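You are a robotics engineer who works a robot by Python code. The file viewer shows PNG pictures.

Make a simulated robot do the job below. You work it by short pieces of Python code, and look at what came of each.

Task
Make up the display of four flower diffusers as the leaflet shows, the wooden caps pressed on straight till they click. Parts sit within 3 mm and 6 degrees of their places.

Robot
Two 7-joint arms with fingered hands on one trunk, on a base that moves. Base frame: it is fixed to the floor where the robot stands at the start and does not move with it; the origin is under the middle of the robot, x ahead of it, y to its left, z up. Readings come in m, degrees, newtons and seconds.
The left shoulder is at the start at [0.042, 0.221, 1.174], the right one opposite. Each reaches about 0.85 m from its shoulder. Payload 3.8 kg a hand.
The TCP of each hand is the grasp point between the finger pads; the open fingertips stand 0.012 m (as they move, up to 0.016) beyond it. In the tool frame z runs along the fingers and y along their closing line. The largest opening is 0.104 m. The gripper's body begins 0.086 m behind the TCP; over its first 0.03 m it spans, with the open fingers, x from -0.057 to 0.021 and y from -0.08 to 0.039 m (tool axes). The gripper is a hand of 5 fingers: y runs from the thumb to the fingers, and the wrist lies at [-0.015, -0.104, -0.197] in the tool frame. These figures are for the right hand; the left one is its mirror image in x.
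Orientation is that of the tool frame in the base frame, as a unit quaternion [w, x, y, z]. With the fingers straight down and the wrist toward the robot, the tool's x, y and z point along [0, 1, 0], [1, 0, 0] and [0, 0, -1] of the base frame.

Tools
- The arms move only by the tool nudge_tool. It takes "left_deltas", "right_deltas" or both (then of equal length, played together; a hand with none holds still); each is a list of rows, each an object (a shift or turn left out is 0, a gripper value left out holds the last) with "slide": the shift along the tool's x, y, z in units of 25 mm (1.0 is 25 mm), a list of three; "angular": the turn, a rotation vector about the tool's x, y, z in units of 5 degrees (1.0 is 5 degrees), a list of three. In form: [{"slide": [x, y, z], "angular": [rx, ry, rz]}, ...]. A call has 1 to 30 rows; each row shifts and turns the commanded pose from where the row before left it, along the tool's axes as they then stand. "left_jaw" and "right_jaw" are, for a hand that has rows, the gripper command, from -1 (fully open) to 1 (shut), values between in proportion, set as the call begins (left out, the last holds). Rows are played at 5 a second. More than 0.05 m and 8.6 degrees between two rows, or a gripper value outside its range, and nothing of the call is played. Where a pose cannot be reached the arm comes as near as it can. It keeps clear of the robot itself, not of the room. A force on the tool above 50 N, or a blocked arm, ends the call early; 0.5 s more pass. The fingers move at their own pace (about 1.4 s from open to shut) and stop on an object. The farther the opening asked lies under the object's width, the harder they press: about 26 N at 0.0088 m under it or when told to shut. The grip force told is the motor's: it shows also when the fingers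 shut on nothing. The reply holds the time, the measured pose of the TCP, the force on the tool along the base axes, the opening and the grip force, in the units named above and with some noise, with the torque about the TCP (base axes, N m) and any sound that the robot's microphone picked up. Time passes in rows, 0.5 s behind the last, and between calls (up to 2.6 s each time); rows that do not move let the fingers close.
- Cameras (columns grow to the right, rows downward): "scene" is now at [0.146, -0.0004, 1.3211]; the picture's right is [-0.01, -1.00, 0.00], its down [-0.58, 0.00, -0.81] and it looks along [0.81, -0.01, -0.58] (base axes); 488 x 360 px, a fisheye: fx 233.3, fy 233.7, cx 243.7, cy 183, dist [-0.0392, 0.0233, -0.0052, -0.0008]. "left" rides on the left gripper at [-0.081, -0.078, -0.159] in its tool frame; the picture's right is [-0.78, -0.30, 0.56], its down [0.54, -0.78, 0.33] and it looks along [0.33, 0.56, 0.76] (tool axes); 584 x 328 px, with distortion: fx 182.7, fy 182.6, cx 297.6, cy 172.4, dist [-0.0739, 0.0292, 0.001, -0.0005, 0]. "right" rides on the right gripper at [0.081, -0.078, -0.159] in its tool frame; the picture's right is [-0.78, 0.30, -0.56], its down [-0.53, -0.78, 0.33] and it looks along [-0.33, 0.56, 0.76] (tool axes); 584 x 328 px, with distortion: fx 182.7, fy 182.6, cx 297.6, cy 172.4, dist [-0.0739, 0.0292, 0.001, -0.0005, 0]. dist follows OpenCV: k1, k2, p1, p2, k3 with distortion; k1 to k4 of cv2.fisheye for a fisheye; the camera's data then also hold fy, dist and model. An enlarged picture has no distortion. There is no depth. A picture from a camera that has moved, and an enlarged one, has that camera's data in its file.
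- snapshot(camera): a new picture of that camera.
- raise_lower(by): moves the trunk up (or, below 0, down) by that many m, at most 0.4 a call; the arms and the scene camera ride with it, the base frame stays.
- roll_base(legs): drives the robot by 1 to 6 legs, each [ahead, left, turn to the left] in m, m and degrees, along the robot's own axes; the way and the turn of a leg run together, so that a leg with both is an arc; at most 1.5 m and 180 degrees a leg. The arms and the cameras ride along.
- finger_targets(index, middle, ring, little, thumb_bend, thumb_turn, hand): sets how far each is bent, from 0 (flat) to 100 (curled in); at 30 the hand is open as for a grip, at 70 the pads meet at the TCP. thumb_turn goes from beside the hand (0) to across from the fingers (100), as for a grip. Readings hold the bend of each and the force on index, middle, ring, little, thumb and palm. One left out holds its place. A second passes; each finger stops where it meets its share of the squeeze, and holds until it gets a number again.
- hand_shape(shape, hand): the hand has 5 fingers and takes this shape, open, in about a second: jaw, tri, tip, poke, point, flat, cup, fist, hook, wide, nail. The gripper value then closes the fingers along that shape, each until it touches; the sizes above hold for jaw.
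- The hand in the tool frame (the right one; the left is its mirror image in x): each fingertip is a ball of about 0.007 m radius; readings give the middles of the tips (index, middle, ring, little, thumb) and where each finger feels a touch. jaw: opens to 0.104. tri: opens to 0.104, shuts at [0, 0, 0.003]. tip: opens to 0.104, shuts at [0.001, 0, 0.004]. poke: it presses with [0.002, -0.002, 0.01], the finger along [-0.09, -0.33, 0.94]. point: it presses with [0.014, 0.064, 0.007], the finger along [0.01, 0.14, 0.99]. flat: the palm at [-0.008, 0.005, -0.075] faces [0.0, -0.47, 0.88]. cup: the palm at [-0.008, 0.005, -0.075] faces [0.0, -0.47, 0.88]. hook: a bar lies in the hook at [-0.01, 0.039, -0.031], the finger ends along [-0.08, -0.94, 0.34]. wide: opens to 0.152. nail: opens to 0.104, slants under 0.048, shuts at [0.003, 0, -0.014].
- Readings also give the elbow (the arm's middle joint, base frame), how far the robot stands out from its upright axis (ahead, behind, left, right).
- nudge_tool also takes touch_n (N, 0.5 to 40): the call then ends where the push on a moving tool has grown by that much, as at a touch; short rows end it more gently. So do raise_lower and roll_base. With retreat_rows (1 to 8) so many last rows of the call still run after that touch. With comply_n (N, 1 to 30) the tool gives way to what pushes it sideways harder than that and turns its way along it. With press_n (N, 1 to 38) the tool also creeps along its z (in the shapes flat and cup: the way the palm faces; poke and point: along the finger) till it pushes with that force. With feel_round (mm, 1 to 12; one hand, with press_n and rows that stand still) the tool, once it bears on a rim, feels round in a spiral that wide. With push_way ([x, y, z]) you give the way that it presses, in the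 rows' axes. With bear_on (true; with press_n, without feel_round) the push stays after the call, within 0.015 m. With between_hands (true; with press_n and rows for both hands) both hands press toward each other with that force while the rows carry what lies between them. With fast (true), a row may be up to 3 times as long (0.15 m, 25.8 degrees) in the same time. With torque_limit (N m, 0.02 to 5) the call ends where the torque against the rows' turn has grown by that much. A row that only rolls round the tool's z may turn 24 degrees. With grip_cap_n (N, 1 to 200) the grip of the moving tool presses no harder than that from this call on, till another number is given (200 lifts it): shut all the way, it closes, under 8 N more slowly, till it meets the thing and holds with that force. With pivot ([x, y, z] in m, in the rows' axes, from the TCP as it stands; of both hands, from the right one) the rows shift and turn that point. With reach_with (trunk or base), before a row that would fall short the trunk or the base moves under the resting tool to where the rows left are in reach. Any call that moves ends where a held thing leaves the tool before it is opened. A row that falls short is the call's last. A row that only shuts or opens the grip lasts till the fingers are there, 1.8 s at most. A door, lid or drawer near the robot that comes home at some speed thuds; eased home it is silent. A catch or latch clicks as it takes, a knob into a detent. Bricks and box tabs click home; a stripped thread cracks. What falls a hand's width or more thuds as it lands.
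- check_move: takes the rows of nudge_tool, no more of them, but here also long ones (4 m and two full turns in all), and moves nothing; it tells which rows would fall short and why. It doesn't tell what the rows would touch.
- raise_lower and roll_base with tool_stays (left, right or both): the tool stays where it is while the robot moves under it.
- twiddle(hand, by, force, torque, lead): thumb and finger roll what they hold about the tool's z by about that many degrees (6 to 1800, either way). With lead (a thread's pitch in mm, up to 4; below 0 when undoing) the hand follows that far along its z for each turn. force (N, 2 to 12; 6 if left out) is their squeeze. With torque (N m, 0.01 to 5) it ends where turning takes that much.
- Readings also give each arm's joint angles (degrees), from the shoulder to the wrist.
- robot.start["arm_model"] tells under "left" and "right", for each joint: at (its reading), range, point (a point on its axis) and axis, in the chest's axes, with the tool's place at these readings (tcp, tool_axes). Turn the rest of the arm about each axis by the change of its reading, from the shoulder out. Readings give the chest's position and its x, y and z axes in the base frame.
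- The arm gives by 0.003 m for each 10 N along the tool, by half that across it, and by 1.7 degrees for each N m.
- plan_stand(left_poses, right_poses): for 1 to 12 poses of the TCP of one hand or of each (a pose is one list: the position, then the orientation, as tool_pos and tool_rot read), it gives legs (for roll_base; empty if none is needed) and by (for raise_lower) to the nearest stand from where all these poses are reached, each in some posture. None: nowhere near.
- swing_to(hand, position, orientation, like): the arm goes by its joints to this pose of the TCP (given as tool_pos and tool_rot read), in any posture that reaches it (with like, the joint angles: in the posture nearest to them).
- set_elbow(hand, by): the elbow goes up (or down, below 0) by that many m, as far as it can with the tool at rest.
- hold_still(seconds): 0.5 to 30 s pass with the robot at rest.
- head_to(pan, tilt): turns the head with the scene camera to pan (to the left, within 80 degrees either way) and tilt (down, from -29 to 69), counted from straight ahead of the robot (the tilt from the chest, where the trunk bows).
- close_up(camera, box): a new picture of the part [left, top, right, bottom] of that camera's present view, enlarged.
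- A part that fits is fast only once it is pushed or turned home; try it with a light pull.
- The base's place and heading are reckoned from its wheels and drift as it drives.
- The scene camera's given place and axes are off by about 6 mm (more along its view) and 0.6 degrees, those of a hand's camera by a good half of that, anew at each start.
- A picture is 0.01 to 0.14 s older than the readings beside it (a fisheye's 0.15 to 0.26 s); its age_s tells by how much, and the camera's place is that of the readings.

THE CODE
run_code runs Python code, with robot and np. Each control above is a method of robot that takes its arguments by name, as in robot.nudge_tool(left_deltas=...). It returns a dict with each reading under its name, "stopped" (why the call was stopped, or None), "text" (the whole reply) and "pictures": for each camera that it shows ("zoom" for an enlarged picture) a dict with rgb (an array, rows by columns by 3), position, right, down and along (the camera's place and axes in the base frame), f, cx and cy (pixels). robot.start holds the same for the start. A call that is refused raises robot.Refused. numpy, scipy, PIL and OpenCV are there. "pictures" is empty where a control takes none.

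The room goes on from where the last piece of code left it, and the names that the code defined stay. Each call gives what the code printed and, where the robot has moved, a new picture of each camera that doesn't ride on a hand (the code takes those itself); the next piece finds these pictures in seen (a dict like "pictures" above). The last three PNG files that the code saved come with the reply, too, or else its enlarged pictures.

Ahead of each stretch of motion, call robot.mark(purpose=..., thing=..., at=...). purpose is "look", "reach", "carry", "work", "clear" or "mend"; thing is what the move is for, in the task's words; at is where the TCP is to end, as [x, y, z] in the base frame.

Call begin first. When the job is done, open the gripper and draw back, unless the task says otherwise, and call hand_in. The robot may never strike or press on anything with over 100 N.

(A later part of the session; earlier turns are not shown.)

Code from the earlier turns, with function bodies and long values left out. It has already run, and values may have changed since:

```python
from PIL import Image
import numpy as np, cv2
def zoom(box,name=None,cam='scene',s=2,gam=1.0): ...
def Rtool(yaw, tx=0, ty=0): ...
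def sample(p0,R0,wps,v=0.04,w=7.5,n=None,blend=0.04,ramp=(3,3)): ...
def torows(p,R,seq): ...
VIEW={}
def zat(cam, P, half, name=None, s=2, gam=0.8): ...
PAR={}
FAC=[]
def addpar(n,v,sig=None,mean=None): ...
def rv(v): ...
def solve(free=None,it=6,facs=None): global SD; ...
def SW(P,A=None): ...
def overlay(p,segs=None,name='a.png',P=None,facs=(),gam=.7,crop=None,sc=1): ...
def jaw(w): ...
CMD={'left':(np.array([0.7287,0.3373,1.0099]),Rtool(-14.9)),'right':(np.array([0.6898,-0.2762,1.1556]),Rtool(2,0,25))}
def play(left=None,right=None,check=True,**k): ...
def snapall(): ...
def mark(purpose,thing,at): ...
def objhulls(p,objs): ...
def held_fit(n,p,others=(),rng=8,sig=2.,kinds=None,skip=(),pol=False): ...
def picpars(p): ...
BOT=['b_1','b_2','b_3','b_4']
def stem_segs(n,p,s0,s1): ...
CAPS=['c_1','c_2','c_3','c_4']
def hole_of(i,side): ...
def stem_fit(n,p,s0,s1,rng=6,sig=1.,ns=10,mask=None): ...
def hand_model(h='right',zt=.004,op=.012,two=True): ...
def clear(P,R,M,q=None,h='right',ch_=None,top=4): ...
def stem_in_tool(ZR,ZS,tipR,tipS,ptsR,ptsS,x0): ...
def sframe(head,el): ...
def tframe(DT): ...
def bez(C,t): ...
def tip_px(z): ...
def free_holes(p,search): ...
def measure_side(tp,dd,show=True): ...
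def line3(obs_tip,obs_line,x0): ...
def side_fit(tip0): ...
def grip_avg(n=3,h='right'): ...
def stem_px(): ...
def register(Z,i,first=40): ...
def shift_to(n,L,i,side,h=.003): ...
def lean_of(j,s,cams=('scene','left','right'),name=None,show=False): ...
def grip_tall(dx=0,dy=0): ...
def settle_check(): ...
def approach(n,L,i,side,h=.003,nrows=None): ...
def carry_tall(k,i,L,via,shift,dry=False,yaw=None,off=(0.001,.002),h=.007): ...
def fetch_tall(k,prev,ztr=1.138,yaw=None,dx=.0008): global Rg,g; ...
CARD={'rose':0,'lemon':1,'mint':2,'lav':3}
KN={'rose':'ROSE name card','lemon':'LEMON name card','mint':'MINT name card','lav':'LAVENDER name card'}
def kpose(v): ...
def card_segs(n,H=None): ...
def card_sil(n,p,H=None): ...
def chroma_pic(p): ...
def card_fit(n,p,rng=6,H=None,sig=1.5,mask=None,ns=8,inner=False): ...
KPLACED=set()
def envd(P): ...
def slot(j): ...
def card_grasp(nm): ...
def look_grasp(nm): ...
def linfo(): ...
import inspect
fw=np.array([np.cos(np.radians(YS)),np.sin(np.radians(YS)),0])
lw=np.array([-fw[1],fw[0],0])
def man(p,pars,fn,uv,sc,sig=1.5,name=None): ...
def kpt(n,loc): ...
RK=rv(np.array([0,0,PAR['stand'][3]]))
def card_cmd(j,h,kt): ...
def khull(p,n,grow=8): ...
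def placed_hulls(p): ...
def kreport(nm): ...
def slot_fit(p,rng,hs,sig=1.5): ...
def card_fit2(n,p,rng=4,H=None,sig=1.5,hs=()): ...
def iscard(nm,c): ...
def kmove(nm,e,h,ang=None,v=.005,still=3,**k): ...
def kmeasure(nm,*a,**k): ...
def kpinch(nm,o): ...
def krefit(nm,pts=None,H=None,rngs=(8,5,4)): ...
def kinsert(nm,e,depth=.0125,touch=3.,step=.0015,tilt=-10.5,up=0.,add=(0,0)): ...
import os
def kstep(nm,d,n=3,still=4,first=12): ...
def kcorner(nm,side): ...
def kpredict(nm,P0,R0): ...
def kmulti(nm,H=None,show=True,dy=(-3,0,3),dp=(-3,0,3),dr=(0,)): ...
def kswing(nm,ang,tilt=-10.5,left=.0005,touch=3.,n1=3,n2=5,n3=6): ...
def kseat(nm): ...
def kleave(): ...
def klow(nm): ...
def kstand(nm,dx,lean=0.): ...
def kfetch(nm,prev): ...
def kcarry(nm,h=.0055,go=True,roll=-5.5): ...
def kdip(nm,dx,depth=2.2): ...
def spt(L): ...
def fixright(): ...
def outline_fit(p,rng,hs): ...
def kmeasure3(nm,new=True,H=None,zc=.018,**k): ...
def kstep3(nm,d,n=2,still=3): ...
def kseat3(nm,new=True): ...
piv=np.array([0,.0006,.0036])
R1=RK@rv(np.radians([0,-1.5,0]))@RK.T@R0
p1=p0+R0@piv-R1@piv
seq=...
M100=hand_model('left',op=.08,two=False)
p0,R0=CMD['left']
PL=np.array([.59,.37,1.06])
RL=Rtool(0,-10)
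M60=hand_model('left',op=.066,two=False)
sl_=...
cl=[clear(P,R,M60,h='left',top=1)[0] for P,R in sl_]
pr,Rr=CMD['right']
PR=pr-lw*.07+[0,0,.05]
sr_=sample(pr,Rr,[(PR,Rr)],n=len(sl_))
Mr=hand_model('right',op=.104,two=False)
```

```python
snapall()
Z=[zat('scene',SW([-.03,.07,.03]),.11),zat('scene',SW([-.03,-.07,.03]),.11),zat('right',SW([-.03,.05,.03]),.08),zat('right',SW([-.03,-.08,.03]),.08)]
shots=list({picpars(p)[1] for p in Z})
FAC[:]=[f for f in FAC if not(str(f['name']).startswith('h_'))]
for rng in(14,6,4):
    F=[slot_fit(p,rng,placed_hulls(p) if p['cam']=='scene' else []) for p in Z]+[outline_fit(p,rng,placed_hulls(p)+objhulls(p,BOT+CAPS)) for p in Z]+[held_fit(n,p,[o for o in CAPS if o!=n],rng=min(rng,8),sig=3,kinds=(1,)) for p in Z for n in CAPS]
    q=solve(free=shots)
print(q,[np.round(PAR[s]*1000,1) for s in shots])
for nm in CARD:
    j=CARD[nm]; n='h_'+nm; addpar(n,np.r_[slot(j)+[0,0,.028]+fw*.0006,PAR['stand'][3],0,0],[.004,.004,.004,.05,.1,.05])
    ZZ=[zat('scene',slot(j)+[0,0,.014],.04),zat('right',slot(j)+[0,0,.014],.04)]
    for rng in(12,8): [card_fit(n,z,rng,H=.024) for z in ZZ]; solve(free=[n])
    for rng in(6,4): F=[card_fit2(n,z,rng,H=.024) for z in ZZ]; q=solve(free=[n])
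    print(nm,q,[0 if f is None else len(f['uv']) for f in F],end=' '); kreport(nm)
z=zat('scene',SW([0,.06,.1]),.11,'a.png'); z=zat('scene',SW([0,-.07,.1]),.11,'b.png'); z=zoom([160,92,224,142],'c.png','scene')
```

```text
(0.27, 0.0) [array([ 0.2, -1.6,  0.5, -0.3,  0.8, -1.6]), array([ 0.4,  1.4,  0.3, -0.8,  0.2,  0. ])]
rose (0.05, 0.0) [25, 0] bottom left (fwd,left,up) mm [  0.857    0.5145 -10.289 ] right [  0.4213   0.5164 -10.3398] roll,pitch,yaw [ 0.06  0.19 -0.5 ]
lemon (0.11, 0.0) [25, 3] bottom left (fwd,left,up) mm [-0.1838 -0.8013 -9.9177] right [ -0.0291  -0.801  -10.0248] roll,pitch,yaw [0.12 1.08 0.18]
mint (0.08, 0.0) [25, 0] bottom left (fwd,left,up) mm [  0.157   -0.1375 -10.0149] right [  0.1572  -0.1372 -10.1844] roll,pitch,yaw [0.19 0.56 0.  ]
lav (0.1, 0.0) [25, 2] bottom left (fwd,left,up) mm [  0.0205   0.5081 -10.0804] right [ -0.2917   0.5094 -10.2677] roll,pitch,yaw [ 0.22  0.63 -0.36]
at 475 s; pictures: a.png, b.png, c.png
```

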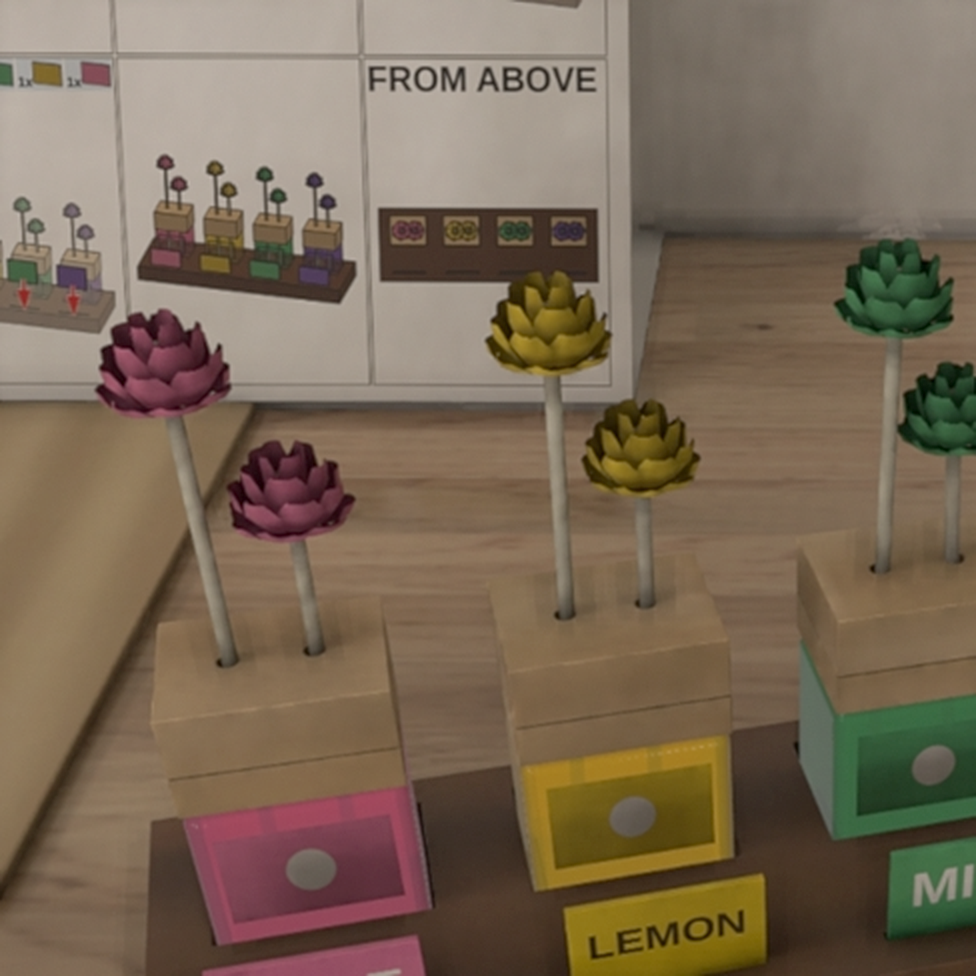

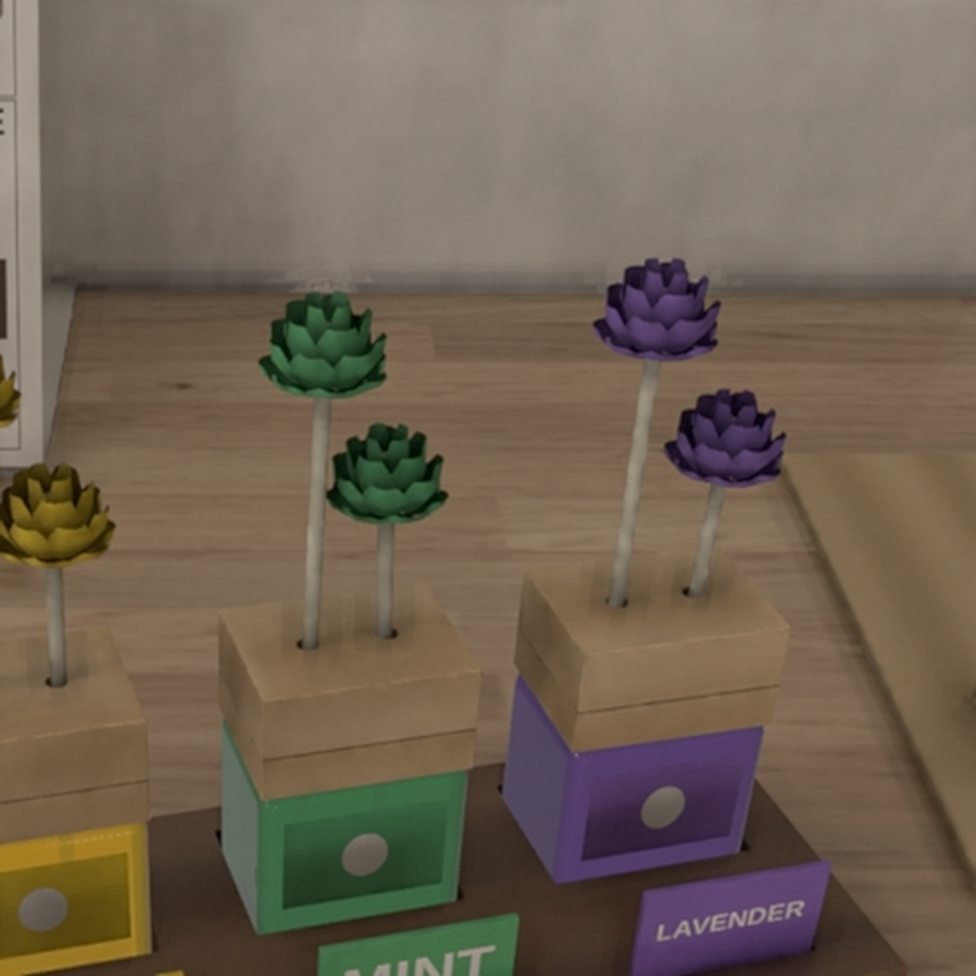

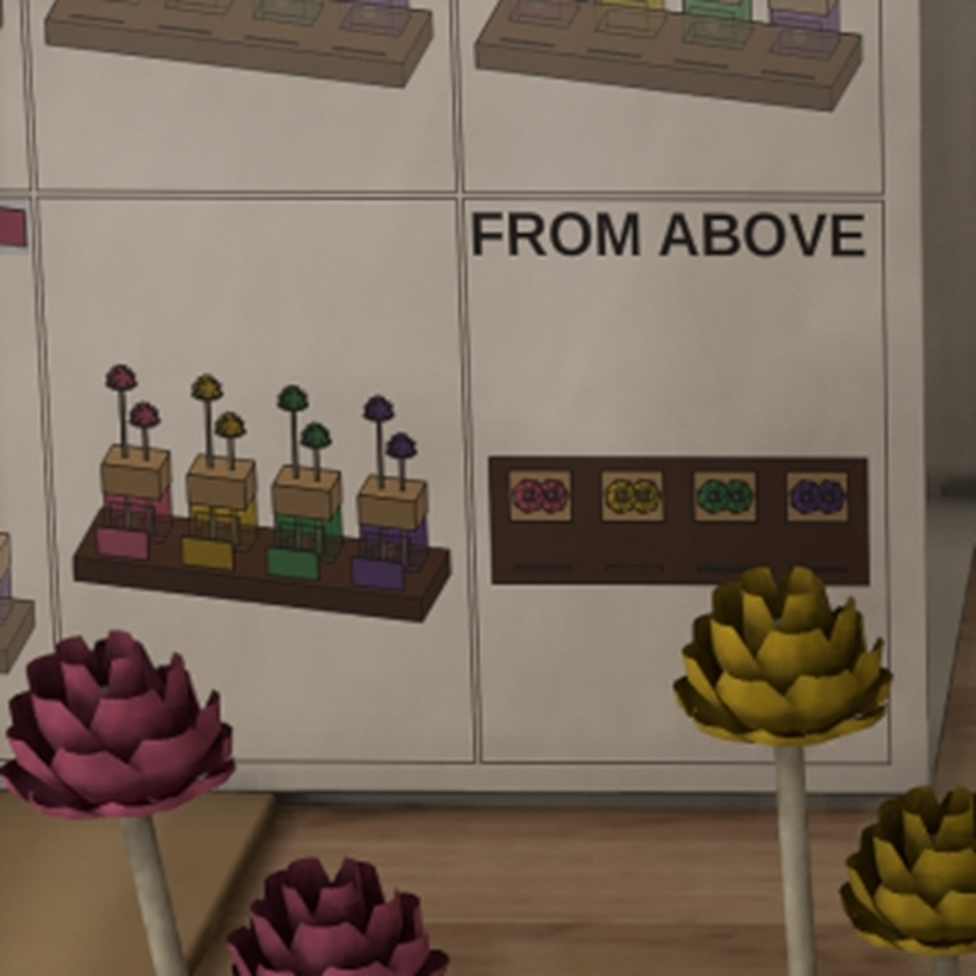

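```python
snapall()
Z=[zat('scene',SW([-.03,.07,.03]),.11),zat('scene',SW([-.03,-.07,.03]),.11),zat('right',SW([-.03,.05,.03]),.08),zat('right',SW([-.03,-.08,.03]),.08),zat('left',SW([-.02,.11,.04]),.06)]
shots=list({picpars(p)[1] for p in Z})
for rng in(14,6,4):
    F=[outline_fit(p,rng,placed_hulls(p)+objhulls(p,BOT+CAPS)) for p in Z]+[held_fit(n,p,[o for o in CAPS if o!=n],rng=min(rng,10),sig=3,kinds=(1,)) for p in Z for n in CAPS]
    q=solve(free=shots)
print(q)
rows=[]
for s in 'LR':
    ims=[]
    for j in range(4): ims+=lean_of(j,s,cams=('scene','right','left') if j==0 else ('scene','right'))[:2]
    rows.append(np.concatenate(ims,1))
Image.fromarray(np.concatenate(rows,0)).save('a.png')
```

```text
(0.22, 0.0)
0 L [('scene', 10), ('right', 4), ('left', 10)] lean [ 0.4 -0.4] sd [0.2 0.2] at cap [ 0.4 -0.8] head [ 1.  -1.4] tip [-0.2 -0.2]
1 L [('scene', 10), ('right', 9)] lean [-0.2 -1.7] sd [0.2 0.2] at cap [ 1.8 -0.5] head [ 1.5 -2.8] tip [2.1 1.8]
2 L [('scene', 10), ('right', 10)] lean [-1.2 -0.8] sd [0.2 0.2] at cap [ 1.1 -0.9] head [-0.6 -2. ] tip [2.8 0.2]
3 L [('scene', 10), ('right', 9)] lean [ 0.5 -0.5] sd [0.3 0.2] at cap [-0.9  0.7] head [-0.1  0. ] tip [-1.6  1.3]
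0 R [('scene', 0), ('right', 6), ('left', 10)] lean [-3.3  2.9] sd [0.9 0.7] at cap [ 0.4 -0.3] head [-2.2  2. ] tip [ 5.  -4.3]
1 R [('scene', 10), ('right', 8)] lean [-3.6 -1.2] sd [0.6 0.6] at cap [-0.7 -0.4] head [-3.5 -1.4] tip [4.2 1.2]
2 R [('scene', 10), ('right', 10)] lean [4.4 1.1] sd [0.5 0.6] at cap [-0.8  1.1] head [2.6 2. ] tip [-6.8 -0.4]
3 R [('scene', 10), ('right', 10)] lean [-1.2 -0.8] sd [0.4 0.6] at cap [ 0.9 -1.4] head [-0. -2.] tip [ 2.5 -0.3]
at 493 s; pictures: none, as the robot has not moved
```

```python
print(os.getcwd(),os.path.exists('a.png'))
im=np.concatenate(rows,0); Image.fromarray(im[400:]).save('b.png')
z=zat('right',hole_of(2,'R')+[0,0,.02],.035,'c.png'); z=zat('right',hole_of(1,'R')+[0,0,.02],.035,'d.png')
```

```text
/workdir/runs/start0 True
at 496 s; pictures: c.png, d.png
```

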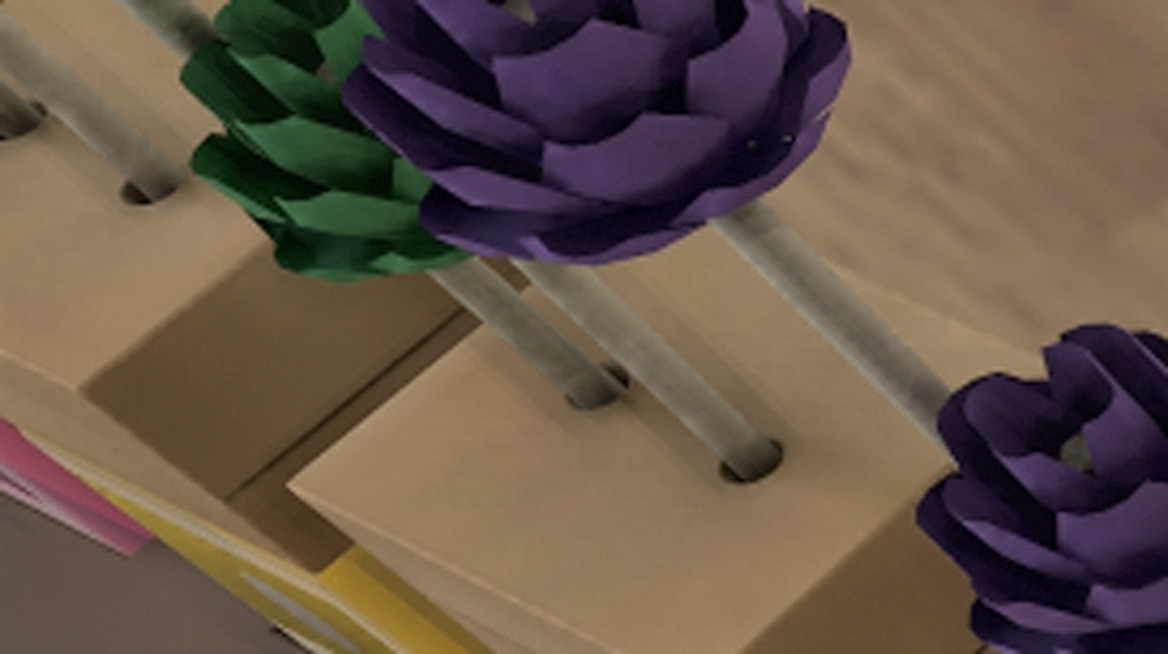

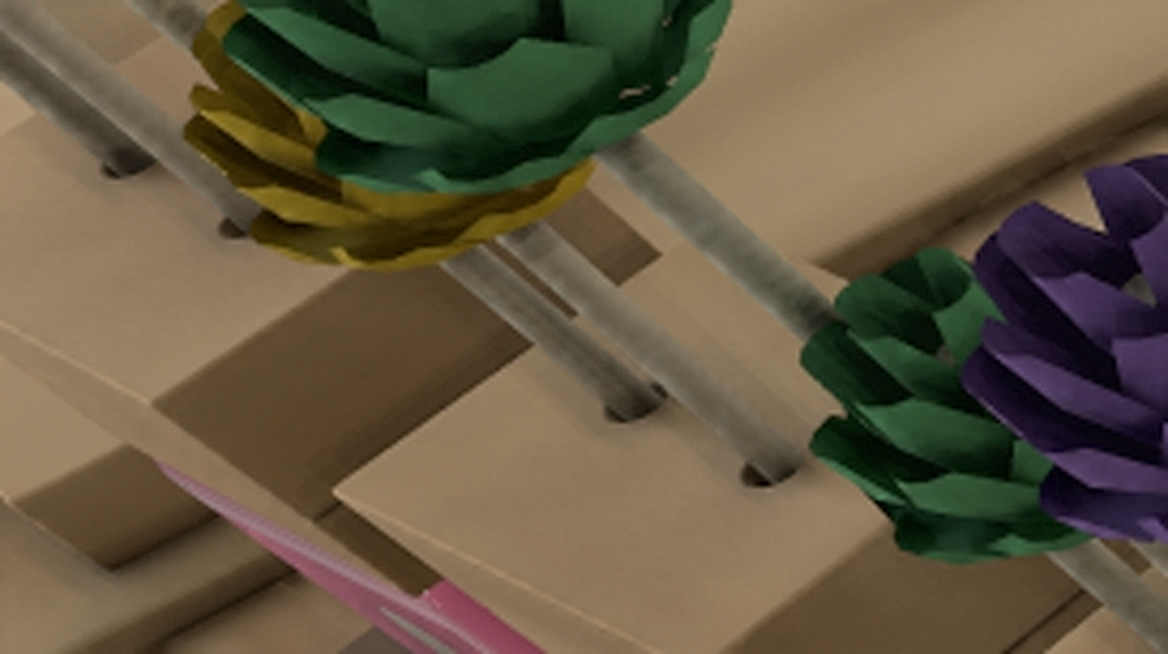

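View /workdir/runs/start0/b.png

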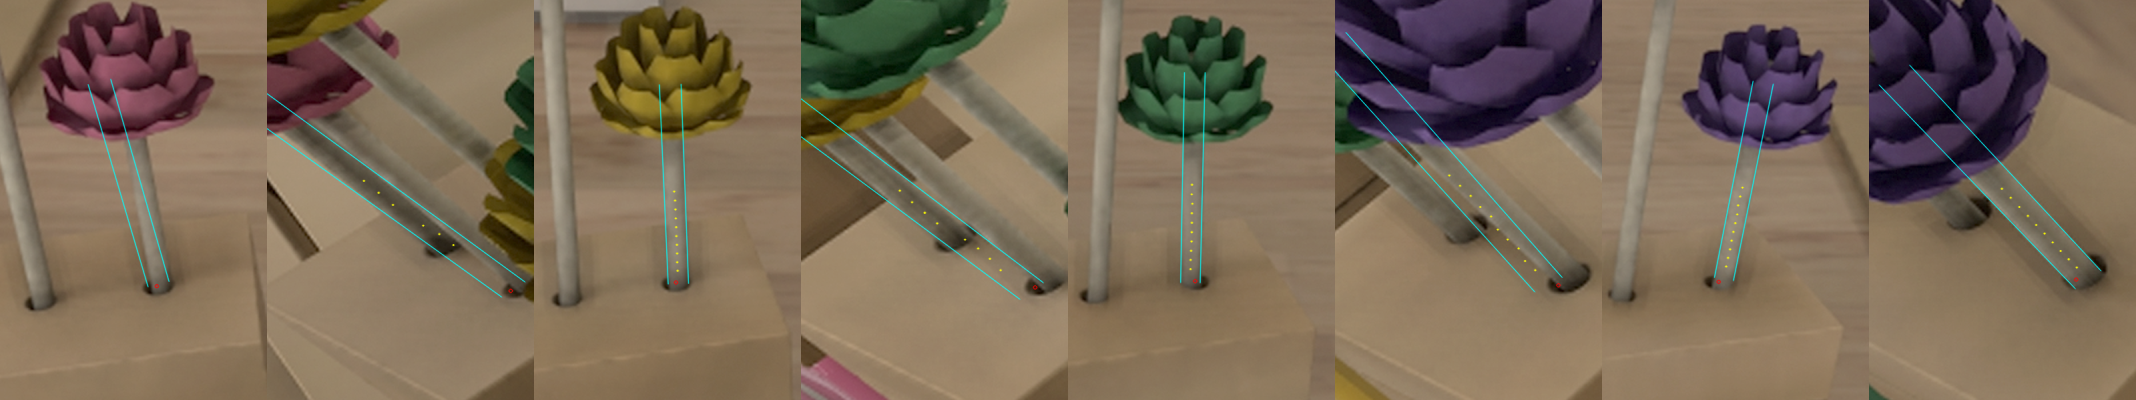

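```python
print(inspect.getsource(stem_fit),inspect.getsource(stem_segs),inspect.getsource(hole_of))
def vline(z,j,s,L):
    h=hole_of(j,s); return np.array([h,h+[0,0,L]])
zs_=[zat('right',hole_of(j,'R')+[0,0,.02],.035) for j in range(4)]
ims=[]
for j,z in enumerate(zs_):
    segs=[]
    for s,L in(('R',.044),('L',.08)):
        for a in(-3,0,3): h=hole_of(j,s); segs.append(np.array([h,h+fw*L*np.tan(np.radians(a))+[0,0,L]]))
    ims.append(overlay(z,segs,None)[100:560,300:900])
Image.fromarray(np.concatenate([np.concatenate(ims[:2],1),np.concatenate(ims[2:],1)],0)).save('e.png')
```

```text
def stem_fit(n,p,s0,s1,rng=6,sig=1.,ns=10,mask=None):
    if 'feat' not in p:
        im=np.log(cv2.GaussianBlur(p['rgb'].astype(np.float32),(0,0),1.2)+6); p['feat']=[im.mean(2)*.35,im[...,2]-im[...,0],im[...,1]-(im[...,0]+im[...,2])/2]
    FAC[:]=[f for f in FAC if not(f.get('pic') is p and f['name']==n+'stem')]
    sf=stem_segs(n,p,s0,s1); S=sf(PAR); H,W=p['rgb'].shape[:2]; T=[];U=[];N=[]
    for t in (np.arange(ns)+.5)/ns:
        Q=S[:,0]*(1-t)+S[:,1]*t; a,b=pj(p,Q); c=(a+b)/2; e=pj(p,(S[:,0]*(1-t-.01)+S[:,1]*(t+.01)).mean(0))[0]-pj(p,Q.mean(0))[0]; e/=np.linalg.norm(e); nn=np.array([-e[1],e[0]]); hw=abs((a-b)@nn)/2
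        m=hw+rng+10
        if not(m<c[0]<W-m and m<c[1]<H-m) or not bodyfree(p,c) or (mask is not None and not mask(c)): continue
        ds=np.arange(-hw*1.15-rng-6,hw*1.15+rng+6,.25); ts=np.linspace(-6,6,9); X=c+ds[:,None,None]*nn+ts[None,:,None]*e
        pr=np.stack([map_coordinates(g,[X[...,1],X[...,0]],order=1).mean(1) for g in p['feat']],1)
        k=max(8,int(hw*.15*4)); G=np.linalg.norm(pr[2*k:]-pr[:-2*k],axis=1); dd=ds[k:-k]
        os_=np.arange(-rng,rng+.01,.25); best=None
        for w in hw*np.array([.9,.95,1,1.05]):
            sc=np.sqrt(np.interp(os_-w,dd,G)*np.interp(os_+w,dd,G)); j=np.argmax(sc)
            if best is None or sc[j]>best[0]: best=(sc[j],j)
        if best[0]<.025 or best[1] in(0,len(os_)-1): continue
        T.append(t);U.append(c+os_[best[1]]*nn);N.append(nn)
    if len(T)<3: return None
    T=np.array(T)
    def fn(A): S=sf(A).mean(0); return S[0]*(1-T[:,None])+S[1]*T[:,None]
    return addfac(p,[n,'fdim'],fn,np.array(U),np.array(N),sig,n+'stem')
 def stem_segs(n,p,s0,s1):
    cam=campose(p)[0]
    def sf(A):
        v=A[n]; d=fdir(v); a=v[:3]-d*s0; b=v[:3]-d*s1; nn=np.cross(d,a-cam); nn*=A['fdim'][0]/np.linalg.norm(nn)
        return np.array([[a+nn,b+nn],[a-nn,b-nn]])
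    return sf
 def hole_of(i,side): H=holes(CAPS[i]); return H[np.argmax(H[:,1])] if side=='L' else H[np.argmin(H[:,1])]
at 499 s; pictures: e.png
```

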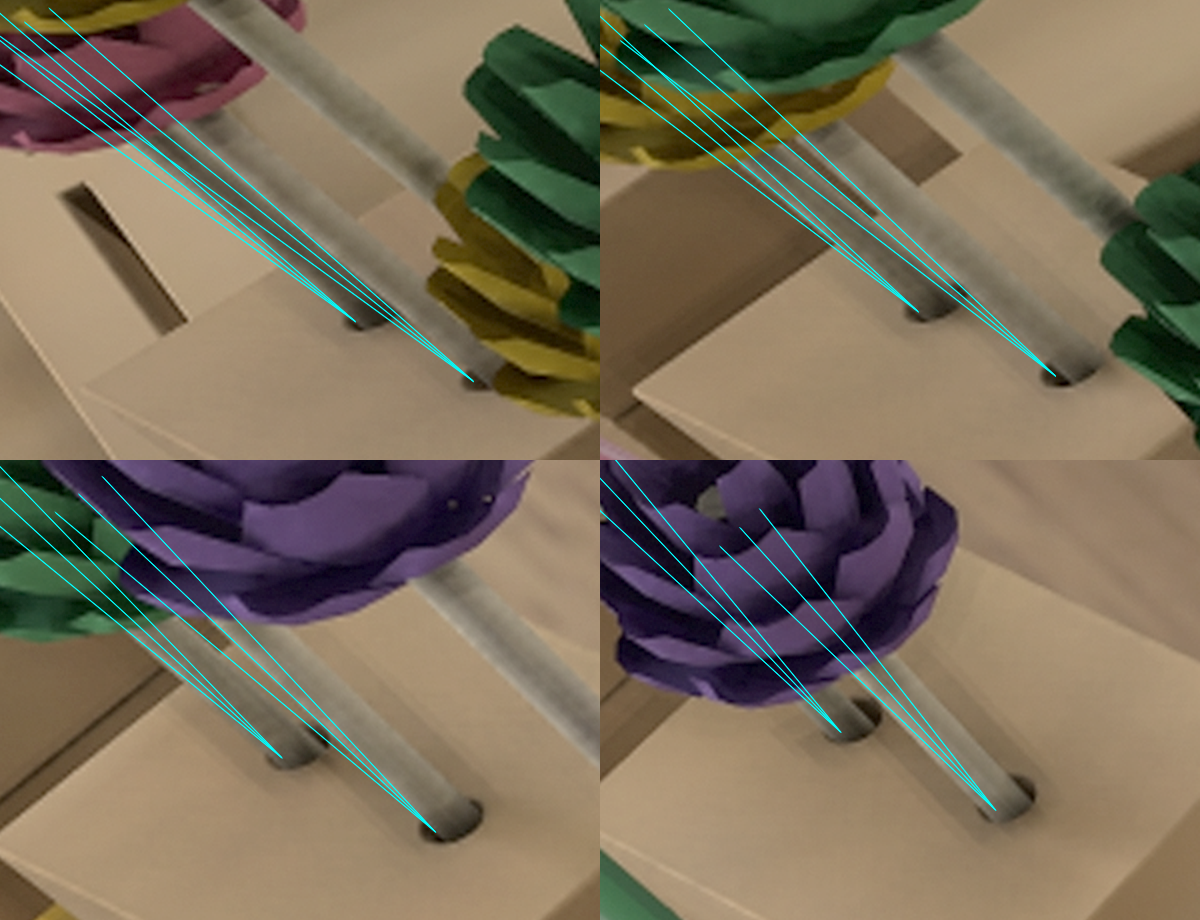

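```python
sh=picpars(zs_[0])[1]; FAC[:]=[f for f in FAC if sh not in f['pars']]
def cst(P): P=np.atleast_2d(P); return lambda A:P
man(zs_[1],['stand'],cst([hole_of(1,'R'),hole_of(1,'L')]),[[1070-600+300,371+100],[935-600+300,303+100]],1,sig=1.5,name='reg')
man(zs_[2],['stand'],cst([hole_of(2,'R'),hole_of(2,'L')]),[[451+300,820-460+100],[298+300,748-460+100]],1,sig=1.5,name='reg')
man(zs_[3],['stand'],cst([hole_of(3,'R'),hole_of(3,'L')]),[[1007-600+300,799-460+100],[852-600+300,720-460+100]],1,sig=1.5,name='reg')
print(solve(free=[sh]),PAR[sh]*1000)
exec(inspect.getsource(lean_of).replace('for rng in(22,10,5)','for rng in(10,6,5)'))
ims=[]
for j in range(4): lean_of(j,'L',cams=('scene','right'))
for j in range(4): ims+=lean_of(j,'R',cams=('scene','right'))
Image.fromarray(np.concatenate([np.concatenate(ims[:4],1),np.concatenate(ims[4:],1)],0)).save('e.png')
```

```text
(0.41, 0.0) [-0.4897  0.6735  0.2665 -1.6548  0.1319 -0.6493]
0 L [('scene', 10), ('right', 9)] lean [ 0.9 -0.4] sd [0.2 0.2] at cap [ 0.1 -0.7] head [ 1.3 -1.3] tip [-1.1 -0.1]
1 L [('scene', 10), ('right', 8)] lean [ 0.1 -1.7] sd [0.2 0.2] at cap [ 0.1 -0.5] head [ 0.2 -2.9] tip [-0.   1.7]
2 L [('scene', 10), ('right', 4)] lean [ 2.1 -1.3] sd [0.5 0.2] at cap [-0.8 -0.7] head [ 2.1 -2.5] tip [-3.7  1.1]
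3 L [('scene', 10), ('right', 3)] lean [ 0.5 -0.4] sd [0.4 0.3] at cap [-1.   0.7] head [-0.2  0.1] tip [-1.7  1.3]
0 R [('scene', 10), ('right', 10)] lean [ 2.8 -0.3] sd [0.5 0.6] at cap [ 0.4 -0.8] head [ 2.6 -1. ] tip [-3.4 -0.5]
1 R [('scene', 10), ('right', 6)] lean [-2.5 -1.4] sd [0.6 0.6] at cap [ 0.9 -0.4] head [-1.  -1.5] tip [4.3 1.5]
2 R [('scene', 10), ('right', 10)] lean [-0.  2.] sd [0.4 0.6] at cap [0.5 0.8] head [0.5 2.3] tip [ 0.5 -1.9]
3 R [('scene', 10), ('right', 10)] lean [-1.  -0.7] sd [0.4 0.6] at cap [-0.5 -0.8] head [-1.3 -1.3] tip [0.8 0.2]
at 510 s; pictures: e.png
```

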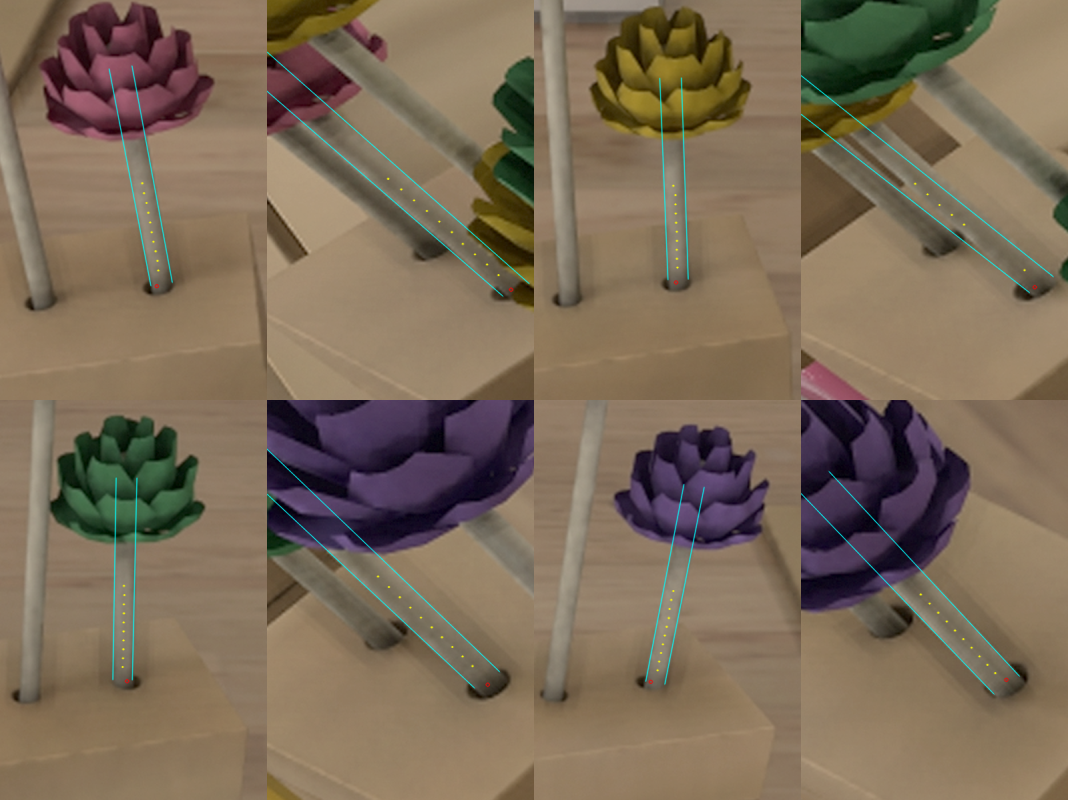

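Request:
hand_in()

```text
Handed in.
```

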